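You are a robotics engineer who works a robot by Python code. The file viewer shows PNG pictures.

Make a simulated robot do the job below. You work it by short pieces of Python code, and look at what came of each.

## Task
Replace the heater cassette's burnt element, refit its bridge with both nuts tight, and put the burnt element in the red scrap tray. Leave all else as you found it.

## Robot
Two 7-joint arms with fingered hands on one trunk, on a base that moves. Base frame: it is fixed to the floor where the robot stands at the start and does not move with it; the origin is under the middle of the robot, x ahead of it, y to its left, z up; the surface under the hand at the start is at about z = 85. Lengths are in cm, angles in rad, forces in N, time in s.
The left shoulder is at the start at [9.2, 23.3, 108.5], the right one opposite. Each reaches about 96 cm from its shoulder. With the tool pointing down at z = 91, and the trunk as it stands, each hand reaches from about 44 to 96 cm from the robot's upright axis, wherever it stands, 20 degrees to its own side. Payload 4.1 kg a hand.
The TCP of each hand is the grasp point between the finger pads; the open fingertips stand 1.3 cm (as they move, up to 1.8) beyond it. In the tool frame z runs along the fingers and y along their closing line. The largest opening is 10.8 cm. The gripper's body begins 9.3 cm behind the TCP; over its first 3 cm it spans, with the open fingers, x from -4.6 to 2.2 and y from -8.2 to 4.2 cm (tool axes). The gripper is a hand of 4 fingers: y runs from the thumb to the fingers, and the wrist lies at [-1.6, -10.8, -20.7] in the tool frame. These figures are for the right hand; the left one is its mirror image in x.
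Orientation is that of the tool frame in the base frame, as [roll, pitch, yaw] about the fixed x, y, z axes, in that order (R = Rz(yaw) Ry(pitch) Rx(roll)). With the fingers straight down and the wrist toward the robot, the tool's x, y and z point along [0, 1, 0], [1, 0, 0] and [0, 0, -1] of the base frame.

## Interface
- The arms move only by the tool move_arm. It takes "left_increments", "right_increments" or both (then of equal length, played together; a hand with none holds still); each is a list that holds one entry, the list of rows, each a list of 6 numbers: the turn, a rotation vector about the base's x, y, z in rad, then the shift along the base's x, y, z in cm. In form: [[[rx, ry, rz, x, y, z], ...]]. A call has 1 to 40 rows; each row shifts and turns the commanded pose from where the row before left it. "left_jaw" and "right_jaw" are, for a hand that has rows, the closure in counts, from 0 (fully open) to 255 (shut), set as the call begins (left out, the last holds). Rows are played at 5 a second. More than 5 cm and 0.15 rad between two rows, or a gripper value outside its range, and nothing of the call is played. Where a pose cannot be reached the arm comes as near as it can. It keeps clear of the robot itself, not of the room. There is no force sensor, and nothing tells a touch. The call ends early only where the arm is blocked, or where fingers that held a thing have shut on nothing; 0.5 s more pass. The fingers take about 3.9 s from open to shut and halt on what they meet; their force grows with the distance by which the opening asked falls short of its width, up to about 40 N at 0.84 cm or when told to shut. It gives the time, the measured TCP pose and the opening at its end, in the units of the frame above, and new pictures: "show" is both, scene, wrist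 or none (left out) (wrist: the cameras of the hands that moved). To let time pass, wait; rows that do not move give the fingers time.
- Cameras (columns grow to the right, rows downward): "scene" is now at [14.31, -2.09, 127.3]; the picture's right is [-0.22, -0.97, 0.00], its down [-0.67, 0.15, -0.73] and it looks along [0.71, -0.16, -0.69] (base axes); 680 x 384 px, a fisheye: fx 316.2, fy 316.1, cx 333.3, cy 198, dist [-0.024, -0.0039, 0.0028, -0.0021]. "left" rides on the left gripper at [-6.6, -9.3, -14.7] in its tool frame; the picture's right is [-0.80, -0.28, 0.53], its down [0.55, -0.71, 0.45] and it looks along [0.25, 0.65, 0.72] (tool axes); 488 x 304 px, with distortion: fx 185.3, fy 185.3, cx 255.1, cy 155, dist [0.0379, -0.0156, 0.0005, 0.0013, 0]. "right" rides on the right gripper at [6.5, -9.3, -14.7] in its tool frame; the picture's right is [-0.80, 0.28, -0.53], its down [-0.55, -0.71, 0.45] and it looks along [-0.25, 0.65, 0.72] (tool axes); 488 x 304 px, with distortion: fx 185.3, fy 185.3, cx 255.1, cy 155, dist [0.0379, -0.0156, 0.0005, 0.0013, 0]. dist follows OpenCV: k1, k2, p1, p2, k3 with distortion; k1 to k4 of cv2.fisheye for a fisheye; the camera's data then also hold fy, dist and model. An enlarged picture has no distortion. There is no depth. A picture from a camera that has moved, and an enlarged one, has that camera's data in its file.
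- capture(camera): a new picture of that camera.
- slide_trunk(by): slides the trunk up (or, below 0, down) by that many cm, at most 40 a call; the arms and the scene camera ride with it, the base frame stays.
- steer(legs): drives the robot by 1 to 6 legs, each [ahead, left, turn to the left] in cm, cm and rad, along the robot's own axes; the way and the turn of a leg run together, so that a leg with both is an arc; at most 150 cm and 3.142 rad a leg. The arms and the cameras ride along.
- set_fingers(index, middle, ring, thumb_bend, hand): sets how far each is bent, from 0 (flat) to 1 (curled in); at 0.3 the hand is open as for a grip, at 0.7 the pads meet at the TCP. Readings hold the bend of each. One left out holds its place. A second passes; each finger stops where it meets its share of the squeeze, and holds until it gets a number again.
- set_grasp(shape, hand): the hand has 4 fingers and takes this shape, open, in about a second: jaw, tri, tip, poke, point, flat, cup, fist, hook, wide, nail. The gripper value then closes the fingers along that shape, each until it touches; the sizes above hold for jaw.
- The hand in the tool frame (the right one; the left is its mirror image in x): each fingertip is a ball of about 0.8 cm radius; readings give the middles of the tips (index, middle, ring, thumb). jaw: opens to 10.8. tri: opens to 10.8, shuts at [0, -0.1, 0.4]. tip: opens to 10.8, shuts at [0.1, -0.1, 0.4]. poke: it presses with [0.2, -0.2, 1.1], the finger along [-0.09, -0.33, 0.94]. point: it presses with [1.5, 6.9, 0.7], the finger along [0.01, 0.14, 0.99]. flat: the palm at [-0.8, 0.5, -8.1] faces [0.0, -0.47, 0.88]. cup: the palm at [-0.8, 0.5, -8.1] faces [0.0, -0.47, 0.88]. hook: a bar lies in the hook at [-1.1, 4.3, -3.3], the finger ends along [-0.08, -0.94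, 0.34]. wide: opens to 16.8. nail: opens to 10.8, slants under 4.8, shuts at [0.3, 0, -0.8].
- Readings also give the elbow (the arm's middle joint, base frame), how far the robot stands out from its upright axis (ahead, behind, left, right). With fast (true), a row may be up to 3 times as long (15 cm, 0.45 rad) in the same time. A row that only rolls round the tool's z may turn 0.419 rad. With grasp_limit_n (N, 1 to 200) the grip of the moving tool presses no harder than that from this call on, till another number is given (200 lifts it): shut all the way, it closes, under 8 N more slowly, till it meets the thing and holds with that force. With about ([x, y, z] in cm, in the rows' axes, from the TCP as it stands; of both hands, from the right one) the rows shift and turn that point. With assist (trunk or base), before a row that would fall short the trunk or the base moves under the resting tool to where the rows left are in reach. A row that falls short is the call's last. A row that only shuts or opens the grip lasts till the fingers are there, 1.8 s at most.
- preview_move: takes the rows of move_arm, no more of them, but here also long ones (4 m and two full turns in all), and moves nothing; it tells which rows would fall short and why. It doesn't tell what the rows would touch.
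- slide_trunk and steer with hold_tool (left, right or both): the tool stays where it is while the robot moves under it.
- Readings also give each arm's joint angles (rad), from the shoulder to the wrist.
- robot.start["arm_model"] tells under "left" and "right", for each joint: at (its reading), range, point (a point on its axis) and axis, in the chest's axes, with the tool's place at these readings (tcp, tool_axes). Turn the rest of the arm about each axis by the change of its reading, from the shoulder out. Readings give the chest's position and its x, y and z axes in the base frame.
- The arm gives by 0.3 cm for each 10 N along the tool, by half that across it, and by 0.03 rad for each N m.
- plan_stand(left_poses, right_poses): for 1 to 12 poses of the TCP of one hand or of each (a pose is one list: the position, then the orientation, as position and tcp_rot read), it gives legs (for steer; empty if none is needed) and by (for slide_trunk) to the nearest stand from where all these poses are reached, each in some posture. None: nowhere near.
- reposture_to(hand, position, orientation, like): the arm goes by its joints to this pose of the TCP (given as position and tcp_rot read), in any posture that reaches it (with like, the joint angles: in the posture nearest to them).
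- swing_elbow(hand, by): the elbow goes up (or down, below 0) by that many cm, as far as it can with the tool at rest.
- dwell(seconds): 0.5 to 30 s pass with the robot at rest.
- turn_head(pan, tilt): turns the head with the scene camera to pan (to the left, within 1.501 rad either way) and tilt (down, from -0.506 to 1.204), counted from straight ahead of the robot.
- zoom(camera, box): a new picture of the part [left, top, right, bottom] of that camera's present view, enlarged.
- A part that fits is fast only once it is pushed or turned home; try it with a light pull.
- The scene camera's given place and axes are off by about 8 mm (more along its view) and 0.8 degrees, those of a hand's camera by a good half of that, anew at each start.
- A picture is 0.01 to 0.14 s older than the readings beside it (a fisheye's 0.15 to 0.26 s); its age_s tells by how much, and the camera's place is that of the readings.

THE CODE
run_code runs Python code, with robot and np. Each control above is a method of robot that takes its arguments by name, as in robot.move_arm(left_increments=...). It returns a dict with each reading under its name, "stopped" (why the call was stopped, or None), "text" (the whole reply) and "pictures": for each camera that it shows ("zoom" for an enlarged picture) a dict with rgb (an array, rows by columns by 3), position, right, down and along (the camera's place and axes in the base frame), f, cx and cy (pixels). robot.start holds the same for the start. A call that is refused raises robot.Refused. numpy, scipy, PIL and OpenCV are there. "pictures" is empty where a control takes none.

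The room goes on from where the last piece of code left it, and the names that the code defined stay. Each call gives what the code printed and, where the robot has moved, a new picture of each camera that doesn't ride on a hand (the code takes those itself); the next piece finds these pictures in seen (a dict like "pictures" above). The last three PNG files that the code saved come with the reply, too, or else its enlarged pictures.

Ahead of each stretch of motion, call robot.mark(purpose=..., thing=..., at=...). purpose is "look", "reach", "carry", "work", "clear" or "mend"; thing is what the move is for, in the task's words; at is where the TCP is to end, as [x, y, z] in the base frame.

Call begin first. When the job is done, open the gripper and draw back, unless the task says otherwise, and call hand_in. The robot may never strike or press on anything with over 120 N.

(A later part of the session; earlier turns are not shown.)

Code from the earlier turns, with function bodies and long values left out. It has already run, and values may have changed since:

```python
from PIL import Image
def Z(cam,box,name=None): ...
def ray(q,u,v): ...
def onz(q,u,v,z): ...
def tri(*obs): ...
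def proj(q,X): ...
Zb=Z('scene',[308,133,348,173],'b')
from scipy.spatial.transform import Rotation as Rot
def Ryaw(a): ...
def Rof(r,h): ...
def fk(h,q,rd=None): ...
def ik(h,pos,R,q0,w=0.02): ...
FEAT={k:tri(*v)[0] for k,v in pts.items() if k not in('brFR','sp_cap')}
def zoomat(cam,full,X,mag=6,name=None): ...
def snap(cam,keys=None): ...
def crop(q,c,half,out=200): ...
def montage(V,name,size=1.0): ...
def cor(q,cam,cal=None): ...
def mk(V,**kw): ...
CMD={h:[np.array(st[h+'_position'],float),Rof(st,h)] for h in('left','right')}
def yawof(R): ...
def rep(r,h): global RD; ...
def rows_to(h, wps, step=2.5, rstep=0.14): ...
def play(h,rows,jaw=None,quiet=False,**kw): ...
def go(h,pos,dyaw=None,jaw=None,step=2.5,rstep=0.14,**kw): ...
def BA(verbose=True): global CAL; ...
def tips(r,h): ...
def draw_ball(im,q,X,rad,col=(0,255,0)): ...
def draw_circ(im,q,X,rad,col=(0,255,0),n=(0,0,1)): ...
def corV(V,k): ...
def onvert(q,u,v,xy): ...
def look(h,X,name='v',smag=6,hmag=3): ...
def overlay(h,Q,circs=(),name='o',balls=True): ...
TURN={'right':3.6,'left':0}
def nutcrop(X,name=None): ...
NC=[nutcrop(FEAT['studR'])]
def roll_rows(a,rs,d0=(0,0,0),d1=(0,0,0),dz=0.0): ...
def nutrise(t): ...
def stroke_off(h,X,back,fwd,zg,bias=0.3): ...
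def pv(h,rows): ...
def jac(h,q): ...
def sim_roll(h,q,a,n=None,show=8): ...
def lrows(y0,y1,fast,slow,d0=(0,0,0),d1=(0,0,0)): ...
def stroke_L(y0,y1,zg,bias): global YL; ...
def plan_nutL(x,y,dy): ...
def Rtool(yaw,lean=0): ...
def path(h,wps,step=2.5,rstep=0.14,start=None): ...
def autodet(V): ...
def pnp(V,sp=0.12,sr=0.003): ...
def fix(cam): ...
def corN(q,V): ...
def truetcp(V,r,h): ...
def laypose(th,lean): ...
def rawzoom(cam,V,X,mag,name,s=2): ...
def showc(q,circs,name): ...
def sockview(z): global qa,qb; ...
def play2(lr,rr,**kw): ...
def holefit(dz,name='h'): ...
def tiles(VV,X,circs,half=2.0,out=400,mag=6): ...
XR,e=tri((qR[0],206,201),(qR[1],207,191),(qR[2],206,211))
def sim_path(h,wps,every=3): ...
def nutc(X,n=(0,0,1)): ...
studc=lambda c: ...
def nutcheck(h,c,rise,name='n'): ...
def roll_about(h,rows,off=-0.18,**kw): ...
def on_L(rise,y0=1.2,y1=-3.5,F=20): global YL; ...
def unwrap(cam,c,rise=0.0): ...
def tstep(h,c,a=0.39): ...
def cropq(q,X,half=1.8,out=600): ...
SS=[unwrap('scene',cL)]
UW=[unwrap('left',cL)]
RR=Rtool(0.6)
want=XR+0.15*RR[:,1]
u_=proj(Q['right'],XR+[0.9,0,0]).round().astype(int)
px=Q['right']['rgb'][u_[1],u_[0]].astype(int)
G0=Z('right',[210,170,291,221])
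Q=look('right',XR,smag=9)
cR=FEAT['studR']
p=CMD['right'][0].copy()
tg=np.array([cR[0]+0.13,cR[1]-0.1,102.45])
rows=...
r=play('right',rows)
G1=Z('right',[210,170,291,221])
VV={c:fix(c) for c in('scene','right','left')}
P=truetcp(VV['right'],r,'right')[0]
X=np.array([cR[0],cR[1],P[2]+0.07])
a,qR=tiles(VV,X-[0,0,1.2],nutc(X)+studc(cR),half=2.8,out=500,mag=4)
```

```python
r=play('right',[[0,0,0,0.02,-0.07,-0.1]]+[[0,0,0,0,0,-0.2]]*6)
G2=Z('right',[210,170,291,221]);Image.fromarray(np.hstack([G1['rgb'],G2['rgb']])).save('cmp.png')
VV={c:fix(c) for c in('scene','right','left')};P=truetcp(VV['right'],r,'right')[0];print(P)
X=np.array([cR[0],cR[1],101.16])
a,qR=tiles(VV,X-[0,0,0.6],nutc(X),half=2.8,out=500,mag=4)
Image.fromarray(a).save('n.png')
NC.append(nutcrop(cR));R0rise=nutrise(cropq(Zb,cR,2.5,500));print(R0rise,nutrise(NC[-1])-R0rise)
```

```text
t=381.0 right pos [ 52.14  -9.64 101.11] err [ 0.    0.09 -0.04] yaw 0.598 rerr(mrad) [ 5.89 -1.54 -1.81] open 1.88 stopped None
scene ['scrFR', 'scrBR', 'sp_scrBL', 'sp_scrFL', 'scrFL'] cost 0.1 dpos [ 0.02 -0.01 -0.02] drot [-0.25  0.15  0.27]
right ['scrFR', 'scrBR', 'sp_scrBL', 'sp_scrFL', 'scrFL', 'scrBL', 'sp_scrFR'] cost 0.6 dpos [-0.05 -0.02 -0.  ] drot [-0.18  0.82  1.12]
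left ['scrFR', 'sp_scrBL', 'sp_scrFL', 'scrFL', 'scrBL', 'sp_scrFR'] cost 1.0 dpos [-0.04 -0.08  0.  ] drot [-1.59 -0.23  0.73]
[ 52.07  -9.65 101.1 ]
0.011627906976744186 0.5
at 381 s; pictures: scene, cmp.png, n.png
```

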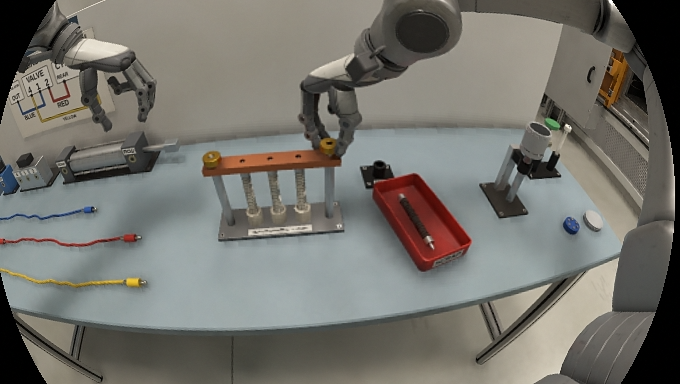

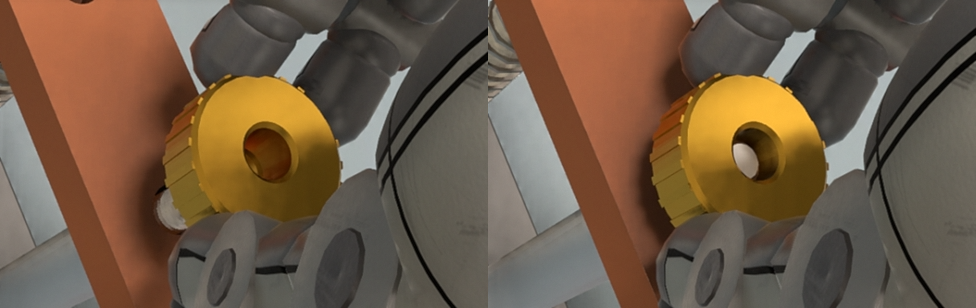

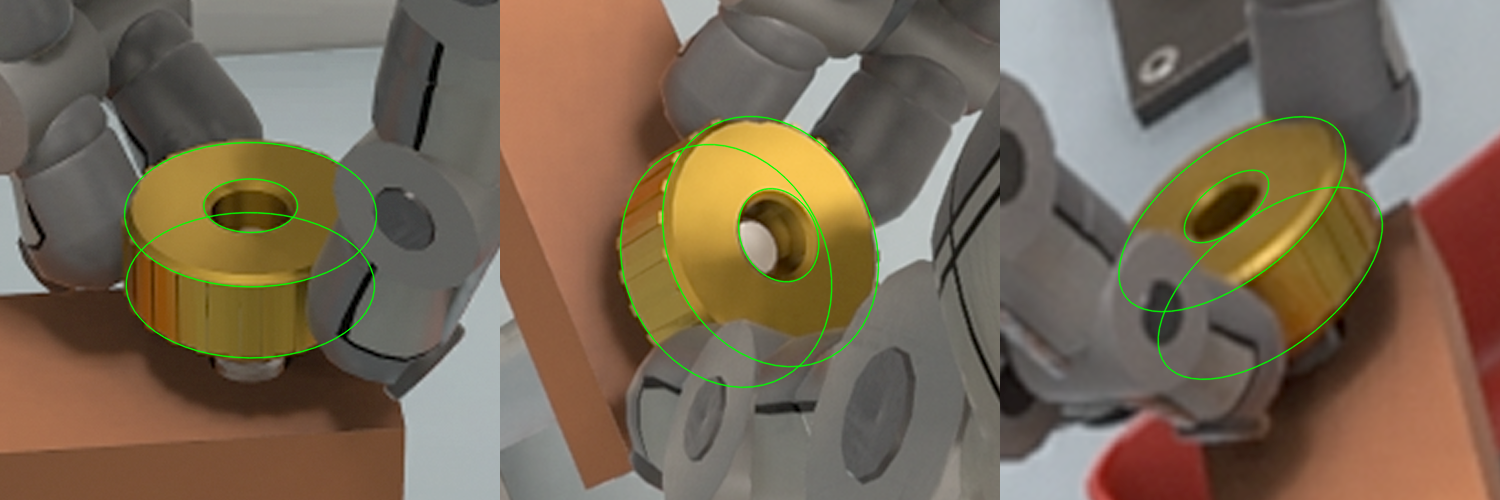

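```python
robot.mark(purpose='work',thing='right nut',at=[52.0,-9.6,100.55])
rows=[[0,0,0,0,0,-0.15]]+[[0,0,-0.14,0,0.02,-0.02]]*4+roll_rows(-4.34,0.22)
r=roll_about('right',rows,off=-0.1,grasp_limit_n=16);TURN['right']=4.9;YR=-4.3
def nutcheck3(c,rise,name='n'):
    VV={k:fix(k) for k in('scene','right','left')};X=np.array([c[0],c[1],100.66+rise])
    a,q=tiles(VV,X-[0,0,0.6],nutc(X),half=2.8,out=500,mag=4);Image.fromarray(a).save(name+'.png')
nutcheck3(cR,0.40)
```

```text
t=386.7 right pos [ 51.89  -9.53 101.03] err [-0.12  0.08  0.11] yaw 1.983 rerr(mrad) [6.67 6.19 0.19] open 1.91 stopped None
scene ['scrFR', 'scrBR', 'sp_scrBL', 'sp_scrFL', 'scrFL'] cost 0.1 dpos [ 0.01 -0.01 -0.02] drot [-0.38  0.23  0.27]
right ['scrFR', 'scrBR'] cost 0.2 dpos [0.02 0.01 0.04] drot [ 0.48 -0.51  0.01]
left ['scrFR', 'sp_scrBL', 'sp_scrFL', 'scrFL', 'scrBL', 'sp_scrFR'] cost 1.0 dpos [-0.04 -0.08  0.  ] drot [-1.65 -0.12  0.7 ]
at 387 s; pictures: scene, n.png
```

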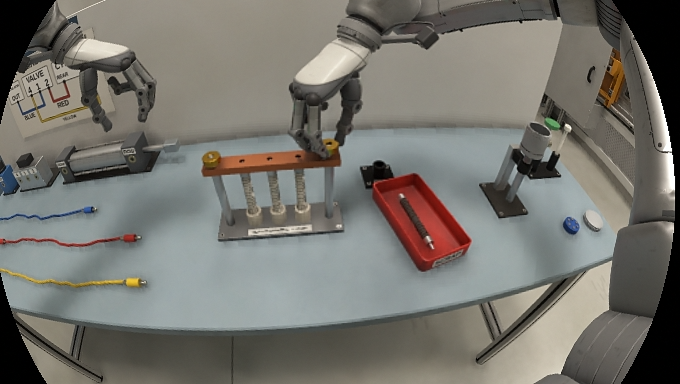

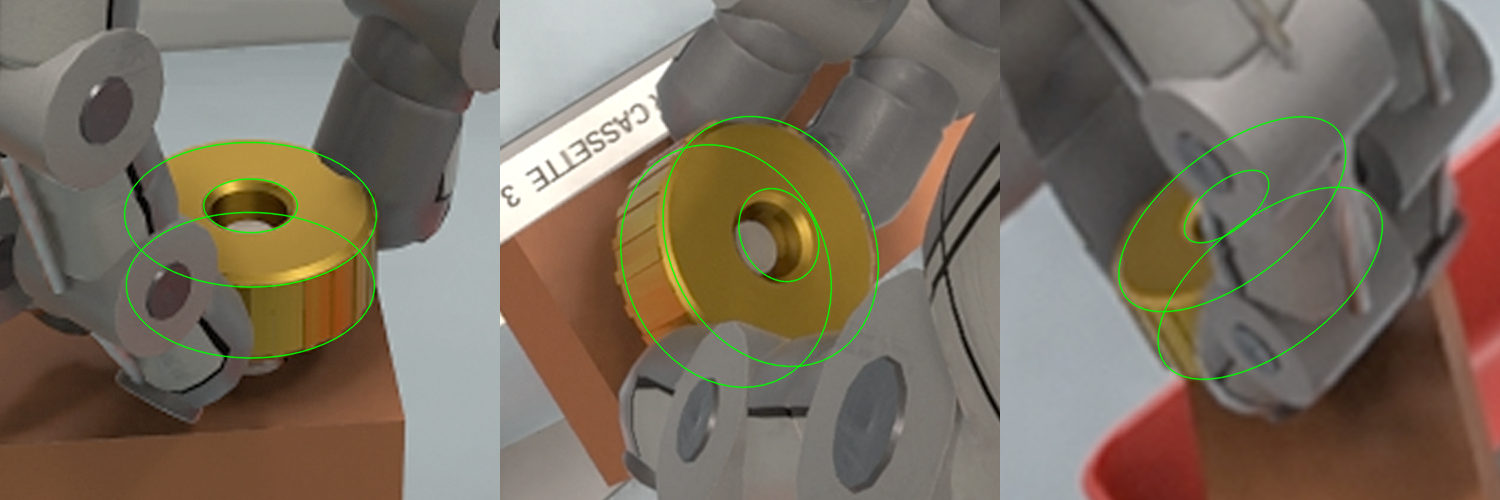

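```python
def on_R(rise,y0=0.6,y1=-4.3,F=20):
    global YR
    r=play('right',[[0]*6],jaw=155)
    xy=np.array([52.05,-9.63])+0.12*Ryaw(y0)[:2,1]
    zg=100.42+rise;d=np.array([*xy,zg])-CMD['right'][0]
    r=play('right',roll_rows(y0-YR,0.35,(d[0],d[1],0.25),(0,0,d[2]-0.25)));YR=y0
    NC.append(nutcrop(cR));seen_=nutrise(NC[-1])-R0rise;print('rise seen',seen_,'expected',rise)
    assert abs(r['right_position'][2]-zg-0.08)<0.27
    r=play('right',[[0]*6],jaw=255,grasp_limit_n=F)
    assert 1.3<r['right_opening']<2.6 and not r['stopped']
    if y1 is None: return r
    r=roll_about('right',roll_rows(y1-y0,0.26,(0,0,-0.04),(0,0,-0.04)),off=-0.12);TURN['right']+=y0-y1;YR=y1
    print(r['right_fingertips'],r['right_elbow'])
    assert r['right_opening']>1.2 and not r['stopped']
    return r
r=on_R(0.40);r=on_R(0.305)
nutcheck3(cR,0.208)
```

```text
t=388.1 right pos [ 51.89  -9.51 100.91] err [-0.12  0.1  -0.01] yaw 1.987 rerr(mrad) [7.06 5.29 4.2 ] open 4.34 stopped None
t=392.5 right pos [ 52.07  -9.51 100.69] err [-0.08  0.05 -0.13] yaw 0.606 rerr(mrad) [ 2.86 -2.39  6.2 ] open 4.37 stopped None
rise seen 0.37209302325581395 expected 0.4
t=395.2 right pos [ 52.06  -9.46 100.74] err [-0.09  0.1  -0.08] yaw 0.603 rerr(mrad) [ 2.03 -2.96  3.2 ] open 1.68 stopped None
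t=399.7 right pos [ 51.87  -9.42 100.67] err [-0.13  0.1  -0.07] yaw 1.982 rerr(mrad) [ 3.24  9.05 -0.82] open 1.55 stopped None
[[1.0, 1.28, 0.38], [-0.92, 1.39, 0.39], [-2.81, -0.46, -7.07], [-0.07, -2.07, 0.33]] [34.58, -42.2, 130.71]
t=401.2 right pos [ 51.93  -9.26 100.83] err [-0.07  0.26  0.09] yaw 1.990 rerr(mrad) [4.31 4.09 7.2 ] open 4.26 stopped None
t=404.9 right pos [ 52.05  -9.59 100.76] err [-0.1  -0.03  0.03] yaw 0.601 rerr(mrad) [-1.01 -3.83  1.21] open 4.25 stopped None
rise seen 0.2906976744186046 expected 0.305
t=406.6 right pos [ 52.    -9.54 100.75] err [-0.15  0.02  0.02] yaw 0.599 rerr(mrad) [ 3.94 -0.45 -0.8 ] open 1.7 stopped None
t=411.1 right pos [ 52.    -9.62 100.7 ] err [-0.   -0.1   0.06] yaw 1.985 rerr(mrad) [-2.56  9.8   2.2 ] open 1.54 stopped None
[[1.07, 1.28, 0.49], [-0.98, 1.57, 0.39], [-2.7, -0.48, -7.11], [-0.05, -1.86, 0.31]] [34.59, -42.11, 131.01]
scene ['scrFR', 'scrBR', 'sp_scrBL', 'sp_scrFL', 'scrFL'] cost 0.1 dpos [0. 0. 0.] drot [-0.64 -0.23  0.56]
right ['scrFR', 'scrBR'] cost 0.1 dpos [ 0.01 -0.04  0.01] drot [-0.58 -0.21 -0.07]
left ['scrFR', 'sp_scrBL', 'sp_scrFL', 'scrFL', 'scrBL', 'sp_scrFR'] cost 1.0 dpos [-0.09 -0.   -0.04] drot [ 1.03  1.55 -0.95]
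at 411 s; pictures: scene, n.png
```

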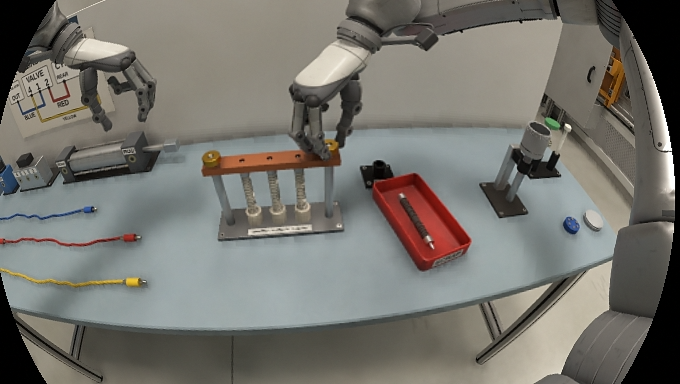

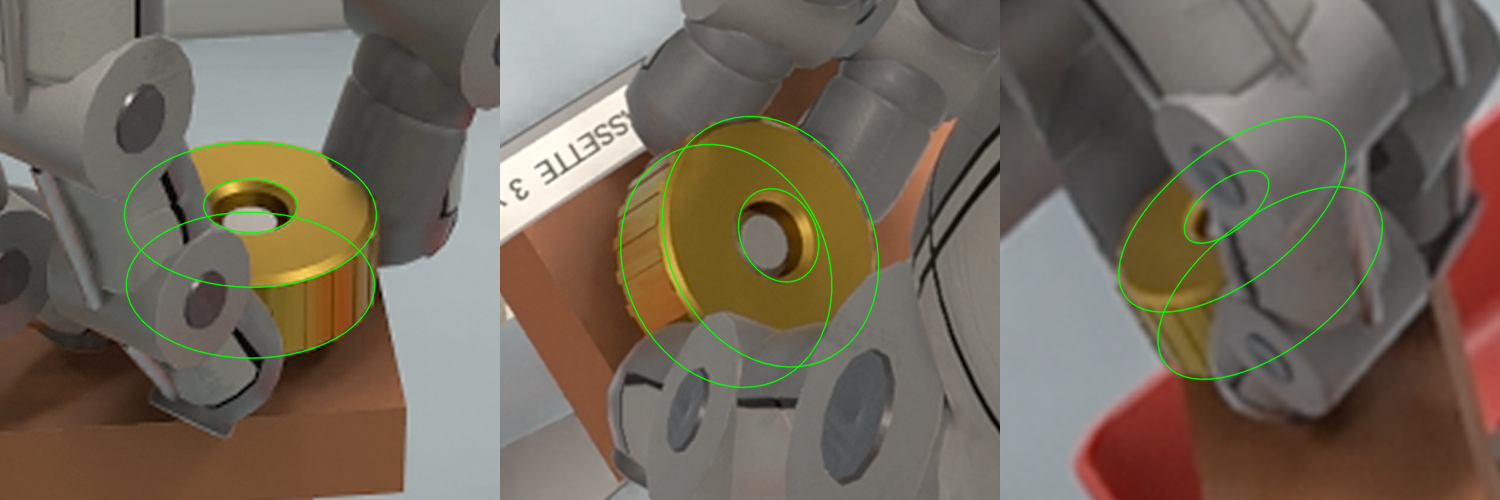

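```python
r=on_R(0.208+0.1);r=on_R(0.11+0.12)
print(TURN)
nutcheck3(cR,0.012)
```

```text
t=412.5 right pos [ 52.11  -9.43 100.65] err [0.11 0.09 0.01] yaw 1.981 rerr(mrad) [ 1.58  2.87 -1.8 ] open 4.25 stopped None
t=416.2 right pos [ 52.31  -9.46 100.75] err [0.16 0.1  0.02] yaw 0.606 rerr(mrad) [-4.55 -7.5   6.22] open 4.3 stopped None
rise seen 0.19767441860465118 expected 0.308
t=418.1 right pos [ 52.31  -9.44 100.71] err [ 0.16  0.12 -0.02] yaw 0.602 rerr(mrad) [-1.01 -3.83  2.21] open 1.88 stopped None
t=422.6 right pos [ 51.96  -9.45 100.69] err [-0.04  0.07  0.04] yaw 1.980 rerr(mrad) [ 0.26  3.39 -2.8 ] open 1.86 stopped None
[[1.05, 1.35, 0.41], [-0.92, 1.39, 0.43], [-2.74, -0.5, -7.1], [-0.09, -2.12, 0.29]] [34.65, -42.12, 130.56]
t=424.1 right pos [ 51.87  -9.36 100.59] err [-0.13  0.16 -0.06] yaw 1.983 rerr(mrad) [2.89 2.36 0.2 ] open 4.33 stopped None
t=427.8 right pos [ 52.18  -9.46 100.56] err [ 0.03  0.1  -0.09] yaw 0.602 rerr(mrad) [ -3.13 -11.35   2.24] open 4.32 stopped None
rise seen 0.09302325581395349 expected 0.22999999999999998
t=429.7 right pos [ 52.19  -9.43 100.54] err [ 0.04  0.13 -0.11] yaw 0.597 rerr(mrad) [-2.07 -9.39 -2.77] open 1.75 stopped None
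t=434.2 right pos [ 51.94  -9.46 100.65] err [-0.06  0.06  0.08] yaw 1.981 rerr(mrad) [ 4.09 -0.4  -1.79] open 1.72 stopped None
[[1.13, 1.25, 0.38], [-0.93, 1.43, 0.39], [-2.72, -0.41, -7.08], [-0.08, -2.06, 0.34]] [34.81, -41.92, 130.93]
{'right': 24.499999999999996, 'left': 23.5}
scene ['scrFR', 'scrBR', 'sp_scrBL', 'sp_scrFL', 'scrFL'] cost 0.1 dpos [ 0.01 -0.01 -0.02] drot [-0.3   0.32  0.34]
right ['scrFR', 'scrBR'] cost 0.1 dpos [ 0.02 -0.03 -0.01] drot [-0.63 -0.23 -0.34]
left ['scrFR', 'sp_scrBL', 'sp_scrFL', 'scrFL', 'scrBL', 'sp_scrFR'] cost 0.9 dpos [-0.09 -0.01 -0.04] drot [ 0.78  1.45 -0.83]
at 434 s; pictures: scene, n.png
```

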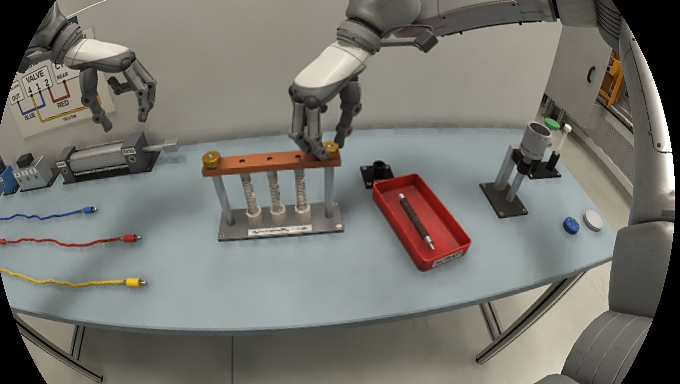

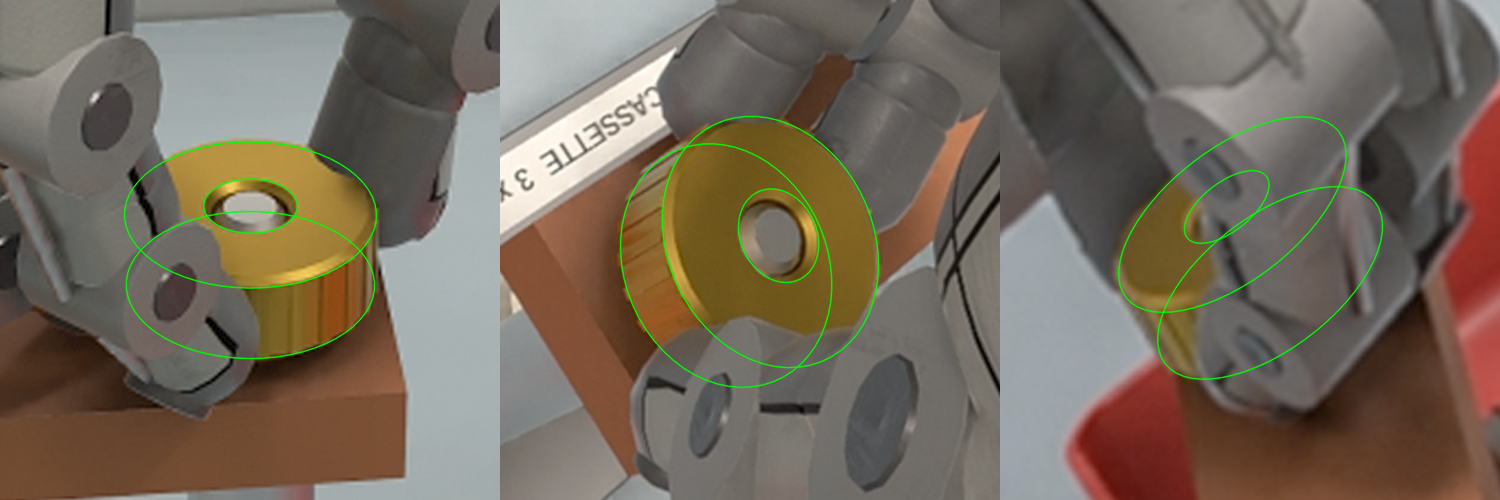

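```python
r=on_R(0.1,y0=-0.3,y1=None,F=40)
print(r['right_fingertips'])
UW=[unwrap('right',cR)];SS=[unwrap('scene',cR)]
r=roll_about('right',[[0,0,-0.11,0,0,0]]*10,off=-0.15);YR-=1.1;print(r['right_fingertips']);UW.append(unwrap('right',cR));SS.append(unwrap('scene',cR))
def rstep_():
    global YR
    r=roll_about('right',[[0,0,-0.09,0,0,0]]*2,off=-0.15);YR-=0.18;print(r['right_fingertips']);UW.append(unwrap('right',cR));SS.append(unwrap('scene',cR))
    Image.fromarray(np.vstack([w[0][:,300:900] for w in SS[-6:]])).resize((900,135*len(SS[-6:])),Image.LANCZOS).save('uw.png')
    Image.fromarray(np.hstack([w[1] for w in UW[-3:]])).save('cmp.png');return r
r=rstep_();r=rstep_()
```

```text
t=435.7 right pos [ 52.11  -9.31 100.59] err [0.11 0.21 0.02] yaw 1.983 rerr(mrad) [ 5.41 -0.91  0.21] open 4.29 stopped None
t=438.9 right pos [ 52.2   -9.39 100.48] err [ 0.04  0.28 -0.04] yaw -0.300 rerr(mrad) [-1.06 -3.43  0.2 ] open 4.29 stopped None
Traceback (most recent call last):
  File "code105", line 1, in <module>
    r=on_R(0.1,y0=-0.3,y1=None,F=40)
  File "code103", line 7, in on_R
    NC.append(nutcrop(cR));seen_=nutrise(NC[-1])-R0rise;print('rise seen',seen_,'expected',rise)
                                 ~~~~~~~~~~~~~~~^~~~~~~
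TypeError: unsupported operand type(s) for -: 'NoneType' and 'float'
at 439 s; pictures: scene, 1607_zoom.png
```

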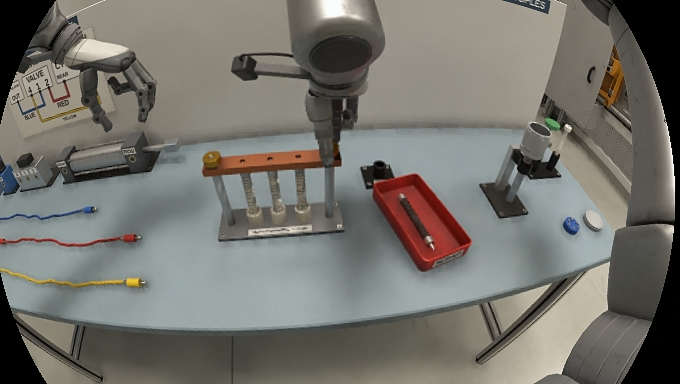

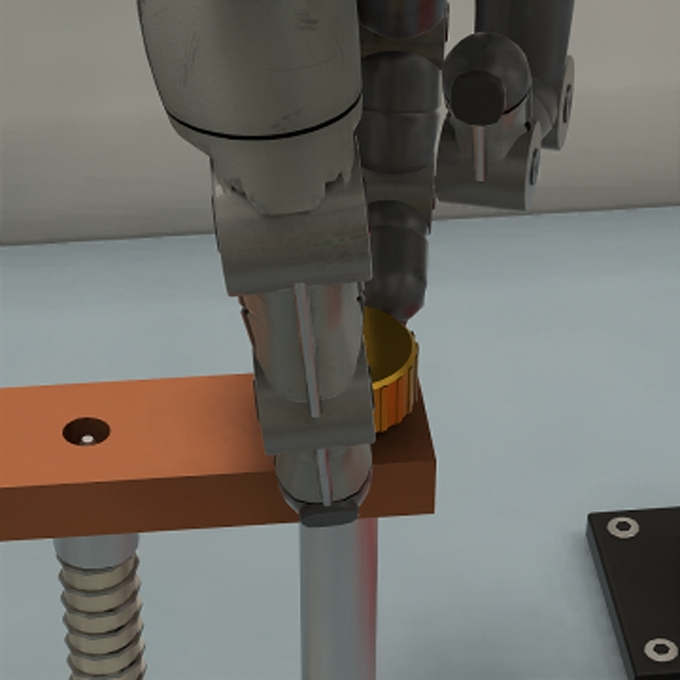

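```python
r=play('right',[[0,0,0,-0.05,-0.17,0.03]]+[[0]*6]*6,jaw=255,grasp_limit_n=40)
print(r['right_fingertips']);assert 1.3<r['right_opening']<2.3
UW=[unwrap('right',cR)];SS=[unwrap('scene',cR)]
r=roll_about('right',[[0,0,-0.11,0,0.008,0]]*10,off=-0.15);YR-=1.1;print(r['right_fingertips']);UW.append(unwrap('right',cR));SS.append(unwrap('scene',cR))
def rstep_():
    global YR
    r=roll_about('right',[[0,0,-0.09,0,0,0]]*2,off=-0.15);YR-=0.18;print(r['right_fingertips']);UW.append(unwrap('right',cR));SS.append(unwrap('scene',cR))
    Image.fromarray(np.vstack([w[0][:,300:900] for w in SS[-6:]])).resize((900,135*len(SS[-6:])),Image.LANCZOS).save('uw.png')
    Image.fromarray(np.hstack([w[1] for w in UW[-3:]])).save('cmp.png');return r
r=rstep_()
```

```text
t=441.0 right pos [ 52.16  -9.6  100.39] err [ 0.05  0.24 -0.16] yaw -0.299 rerr(mrad) [-2.31 -4.09  1.21] open 1.5 stopped None
[[1.1, 1.3, 0.36], [-1.07, 1.55, 0.38], [-2.67, -0.62, -6.86], [-0.11, -1.98, 0.29]]
t=443.5 right pos [ 52.04  -9.67 100.64] err [0.04 0.19 0.09] yaw -1.399 rerr(mrad) [-10.27  -2.79   1.2 ] open 1.48 stopped None
[[1.1, 1.3, 0.36], [-0.86, 1.43, 0.34], [-2.75, -0.38, -7.03], [-0.07, -1.87, 0.17]]
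t=444.4 right pos [ 52.04  -9.65 100.64] err [0.07 0.21 0.09] yaw -1.578 rerr(mrad) [-9.6  -0.92  2.2 ] open 1.38 stopped None
[[1.1, 1.3, 0.36], [-1.16, 1.55, 0.39], [-2.75, -0.38, -7.03], [-0.07, -1.87, 0.17]]
at 444 s; pictures: scene, uw.png, cmp.png
```

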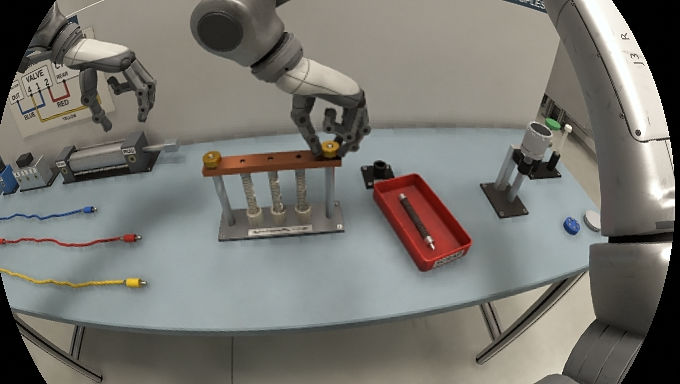

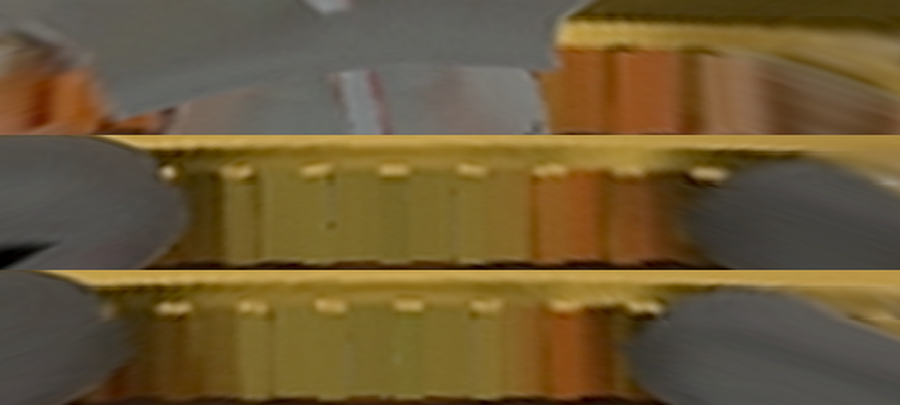

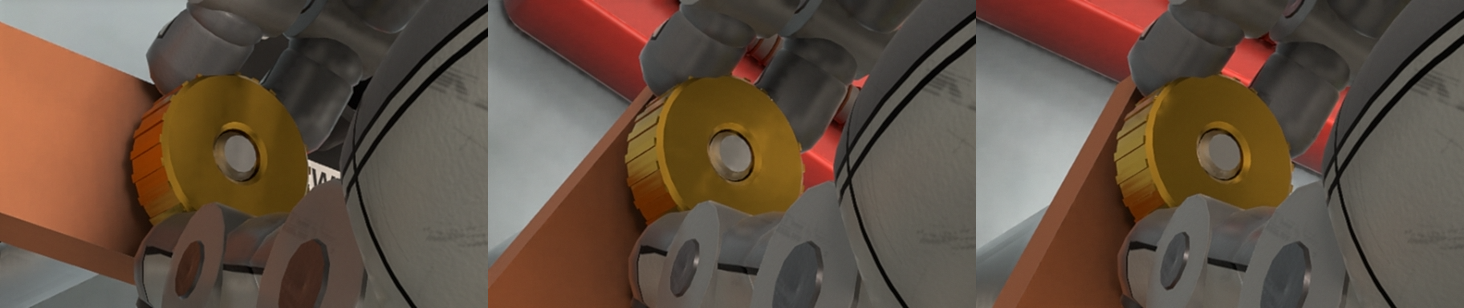

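```python
r=rstep_();r=rstep_()
```

```text
t=445.3 right pos [ 52.01  -9.65 100.64] err [0.07 0.21 0.09] yaw -1.759 rerr(mrad) [-6.29  2.22  1.21] open 1.37 stopped None
[[1.16, 1.33, 0.43], [-1.0, 1.52, 0.38], [-2.75, -0.38, -7.03], [-0.07, -1.87, 0.17]]
t=446.2 right pos [ 52.05  -9.7  100.64] err [0.13 0.15 0.09] yaw -1.937 rerr(mrad) [-10.24   2.87   3.2 ] open 1.4 stopped None
[[1.01, 1.42, 0.42], [-1.03, 1.52, 0.39], [-2.75, -0.38, -7.03], [-0.07, -1.87, 0.17]]
at 446 s; pictures: scene, uw.png, cmp.png
```

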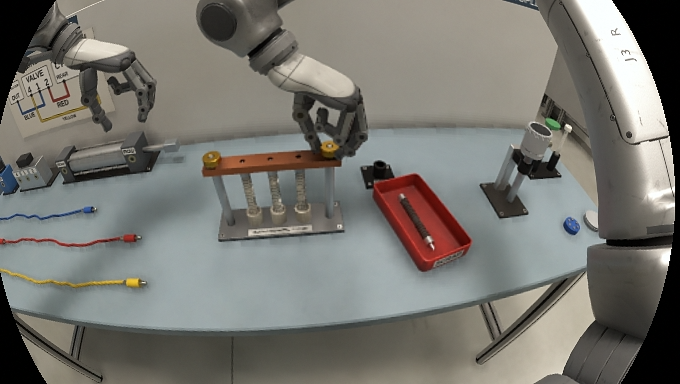

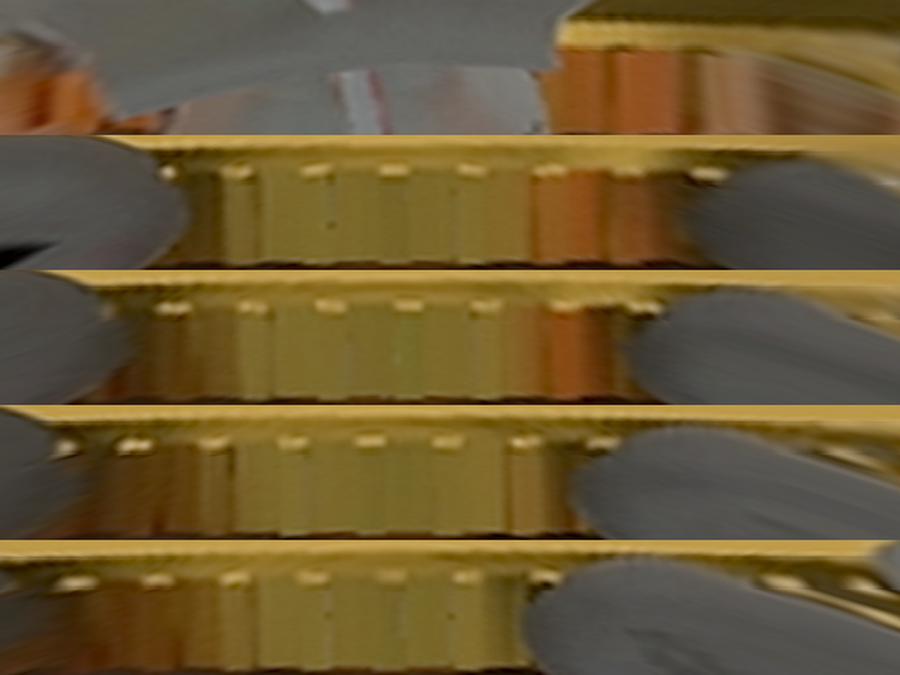

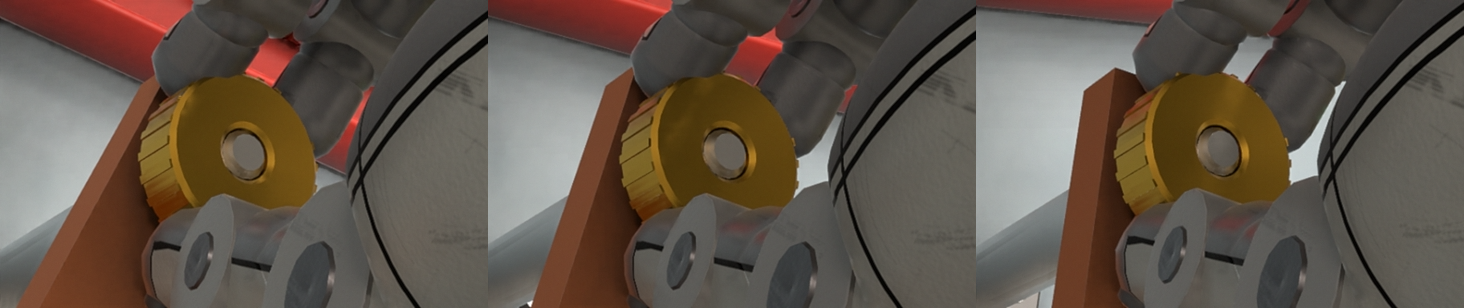

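```python
def lag(r,h): return 1000*Rot.from_matrix(Rof(r,h)@CMD[h][1].T).as_rotvec()[2]
for i in range(4):
    r=rstep_()
    if lag(r,'right')>9 or r['right_opening']<1.1: break
Image.fromarray(np.vstack([np.roll(w[0],300,1)[:,100:700] for w in UW[-6:]])).resize((900,810),Image.LANCZOS).save('uw2.png')
```

```text
t=447.1 right pos [ 52.03  -9.71 100.63] err [0.14 0.13 0.08] yaw -2.115 rerr(mrad) [-7.38 -1.36  5.19] open 1.39 stopped None
[[0.97, 1.29, 0.41], [-1.03, 1.52, 0.39], [-2.75, -0.38, -7.03], [-0.07, -1.87, 0.17]]
t=448.0 right pos [ 52.    -9.7  100.64] err [0.13 0.12 0.09] yaw -2.288 rerr(mrad) [-12.09   5.33  12.18] open 1.41 stopped None
[[0.97, 1.29, 0.41], [-1.03, 1.52, 0.39], [-2.75, -0.38, -7.03], [-0.07, -1.87, 0.17]]
at 448 s; pictures: scene, uw.png, cmp.png, uw2.png
```

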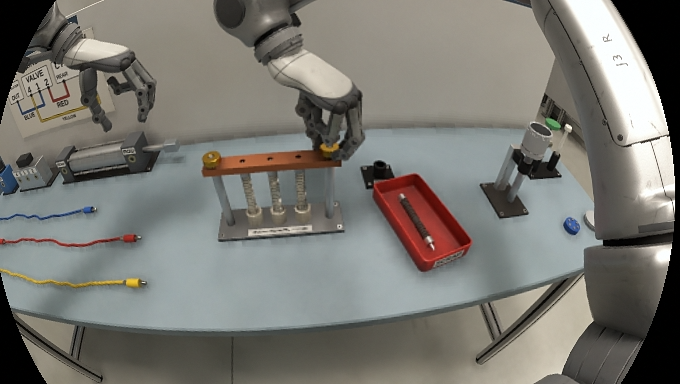

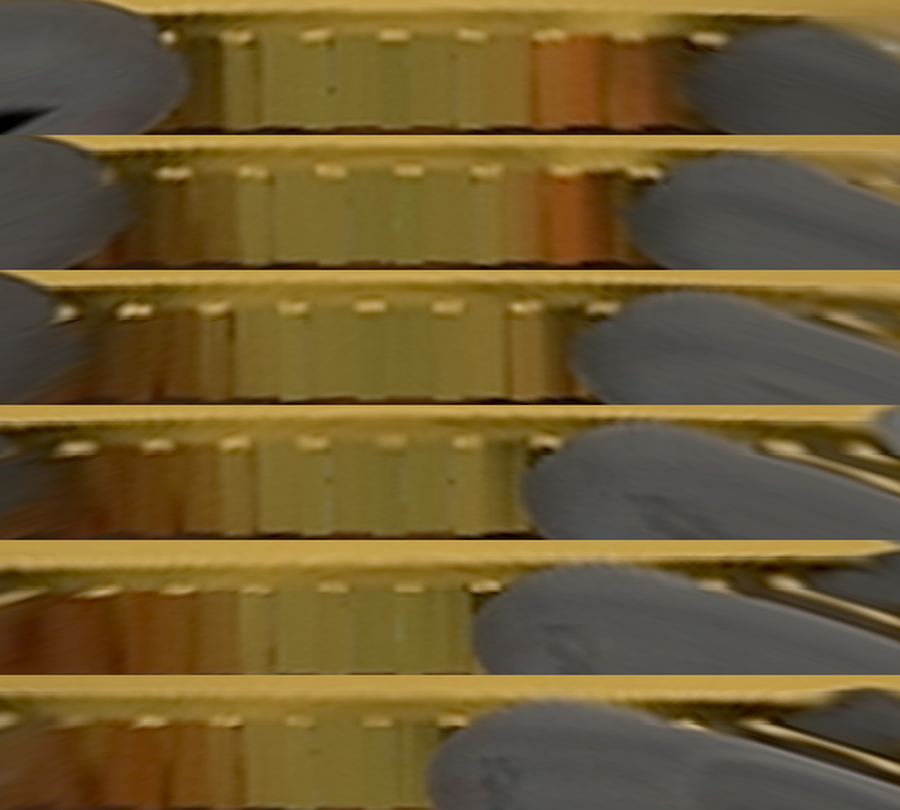

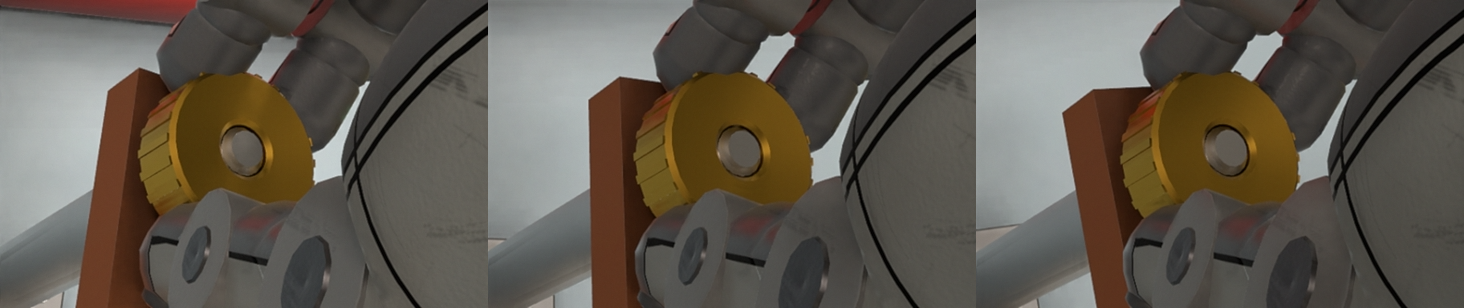

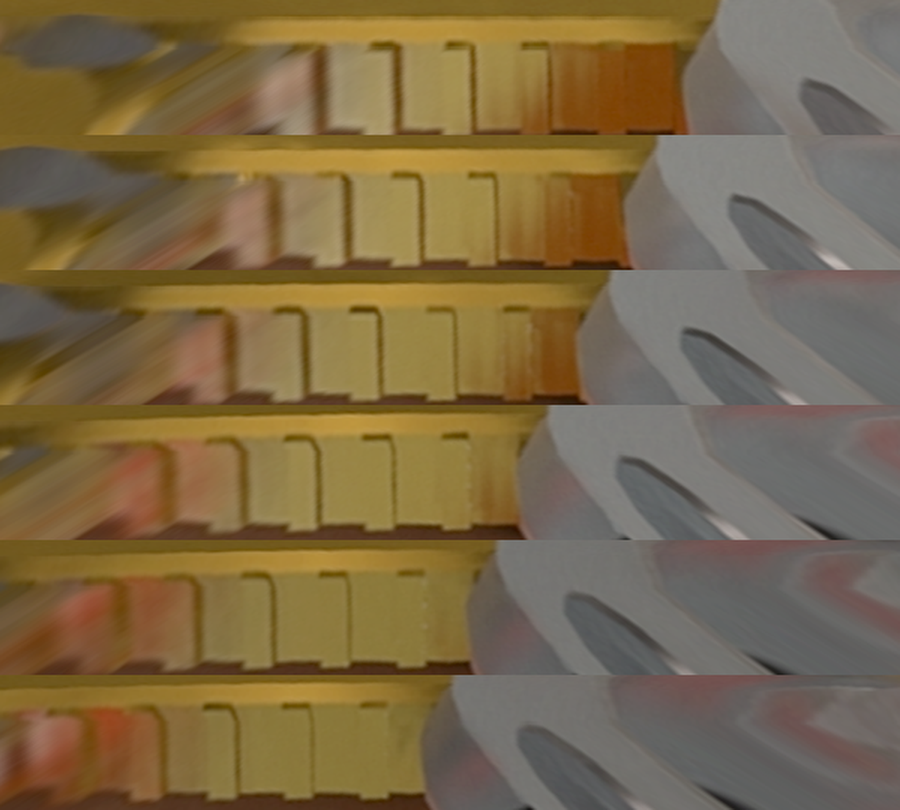

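```python
for i in range(2):
    r=rstep_()
    if lag(r,'right')>24 or r['right_opening']<1.1 or min(r['right_fingertips'][0][1],r['right_fingertips'][1][1])<0.9: break
Image.fromarray(np.vstack([np.roll(w[0],300,1)[:,0:600] for w in UW[-5:]])).resize((900,675),Image.LANCZOS).save('uw2.png')
```

```text
t=448.9 right pos [ 52.09  -9.97 100.69] err [ 0.24 -0.17  0.14] yaw -2.477 rerr(mrad) [-11.59   1.85   3.17] open 1.36 stopped None
[[0.88, 1.24, 0.37], [-0.67, 1.63, 0.45], [-2.75, -0.38, -7.03], [-0.07, -1.87, 0.17]]
t=449.8 right pos [ 52.11  -9.99 100.65] err [ 0.27 -0.21  0.1 ] yaw -2.652 rerr(mrad) [-5.68  2.19  8.19] open 1.34 stopped None
[[1.05, 0.93, 0.28], [-1.19, 1.5, 0.47], [-2.75, -0.38, -7.03], [-0.07, -1.87, 0.17]]
at 450 s; pictures: scene, uw.png, cmp.png, uw2.png
```

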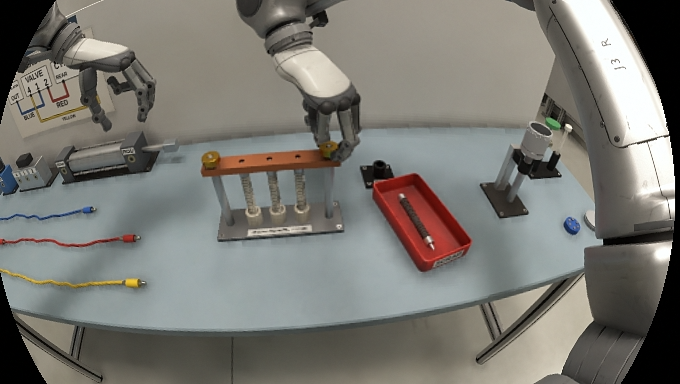

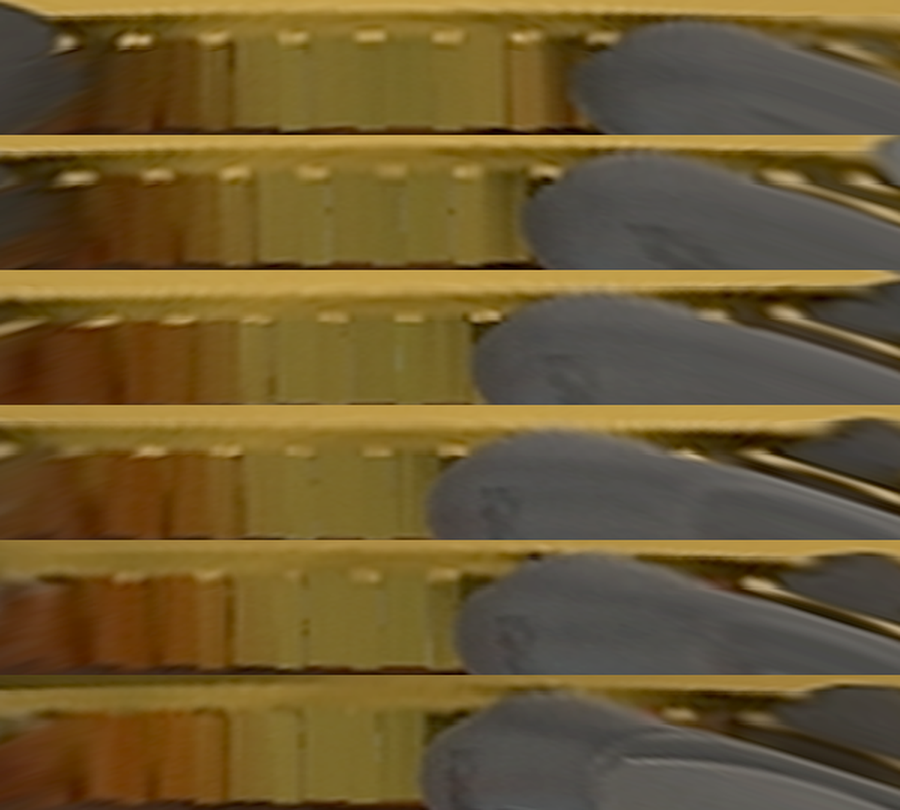

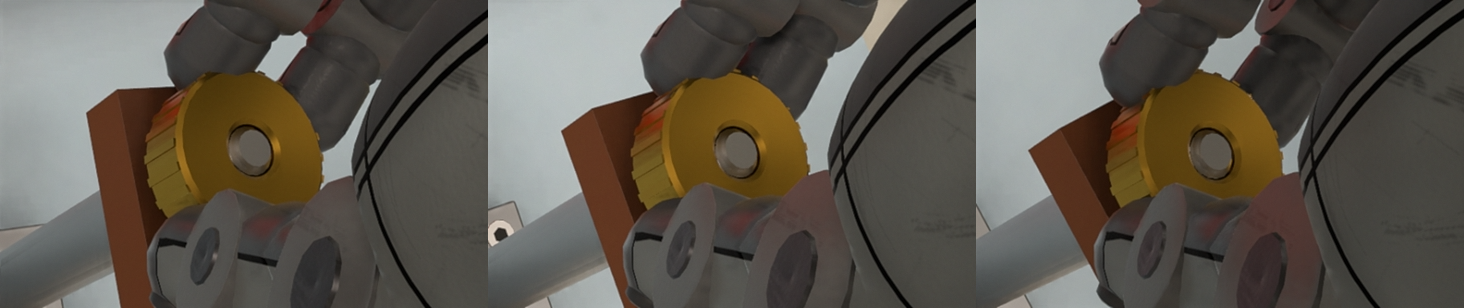

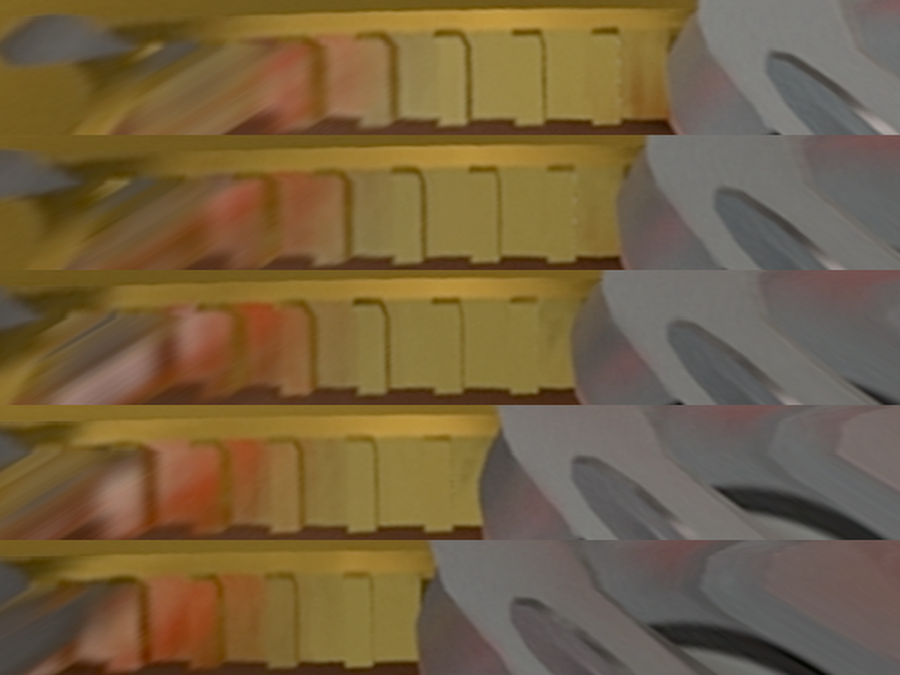

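```python
r=play('right',[[0]*6],jaw=165)
want=cR+0.15*CMD['right'][1][:,1];want[2]=100.52;d=want-np.array(r['right_position']);print(d)
d=np.clip(0.7*d,-0.25,0.25)
r=play('right',[[0,0,0,*d]]+[[0]*6]*5,jaw=255,grasp_limit_n=40);print(r['right_fingertips']);assert 1.2<r['right_opening']<2.3
UW=[unwrap('right',cR)];SS=[unwrap('scene',cR)]
for i in range(2):
    r=rstep_()
    if r['right_opening']<1.1 or min(r['right_fingertips'][0][1],r['right_fingertips'][1][1])<0.9: break
Image.fromarray(np.vstack([np.roll(w[0],400,1)[:,0:600] for w in UW])).resize((900,135*len(UW)),Image.LANCZOS).save('uw2.png')
```

```text
t=451.9 right pos [ 51.85  -9.7  100.62] err [0.01 0.08 0.07] yaw -2.659 rerr(mrad) [-2.97  1.37  1.2 ] open 3.85 stopped None
[ 0.    0.07 -0.1 ]
t=454.6 right pos [ 51.81  -9.66 100.53] err [-0.03  0.07  0.05] yaw -2.659 rerr(mrad) [-2.97  1.37  1.2 ] open 1.42 stopped None
[[1.08, 1.43, 0.43], [-0.78, 1.43, 0.37], [-2.75, -0.38, -7.14], [-0.09, -1.98, 0.28]]
t=455.5 right pos [ 51.82  -9.71 100.55] err [-0.01 -0.01  0.07] yaw -2.831 rerr(mrad) [-8.01  5.43  9.18] open 1.35 stopped None
[[0.9, 1.34, 0.38], [-0.78, 1.38, 0.45], [-2.75, -0.38, -7.14], [-0.09, -1.98, 0.28]]
t=456.4 right pos [ 51.72  -9.58 100.56] err [-0.1   0.1   0.08] yaw -3.003 rerr(mrad) [-4.95  7.01 17.19] open 1.32 stopped None
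[[1.18, 1.26, 0.39], [-0.78, 1.38, 0.45], [-2.75, -0.38, -7.14], [-0.09, -1.98, 0.28]]
at 456 s; pictures: scene, uw.png, cmp.png, uw2.png
```

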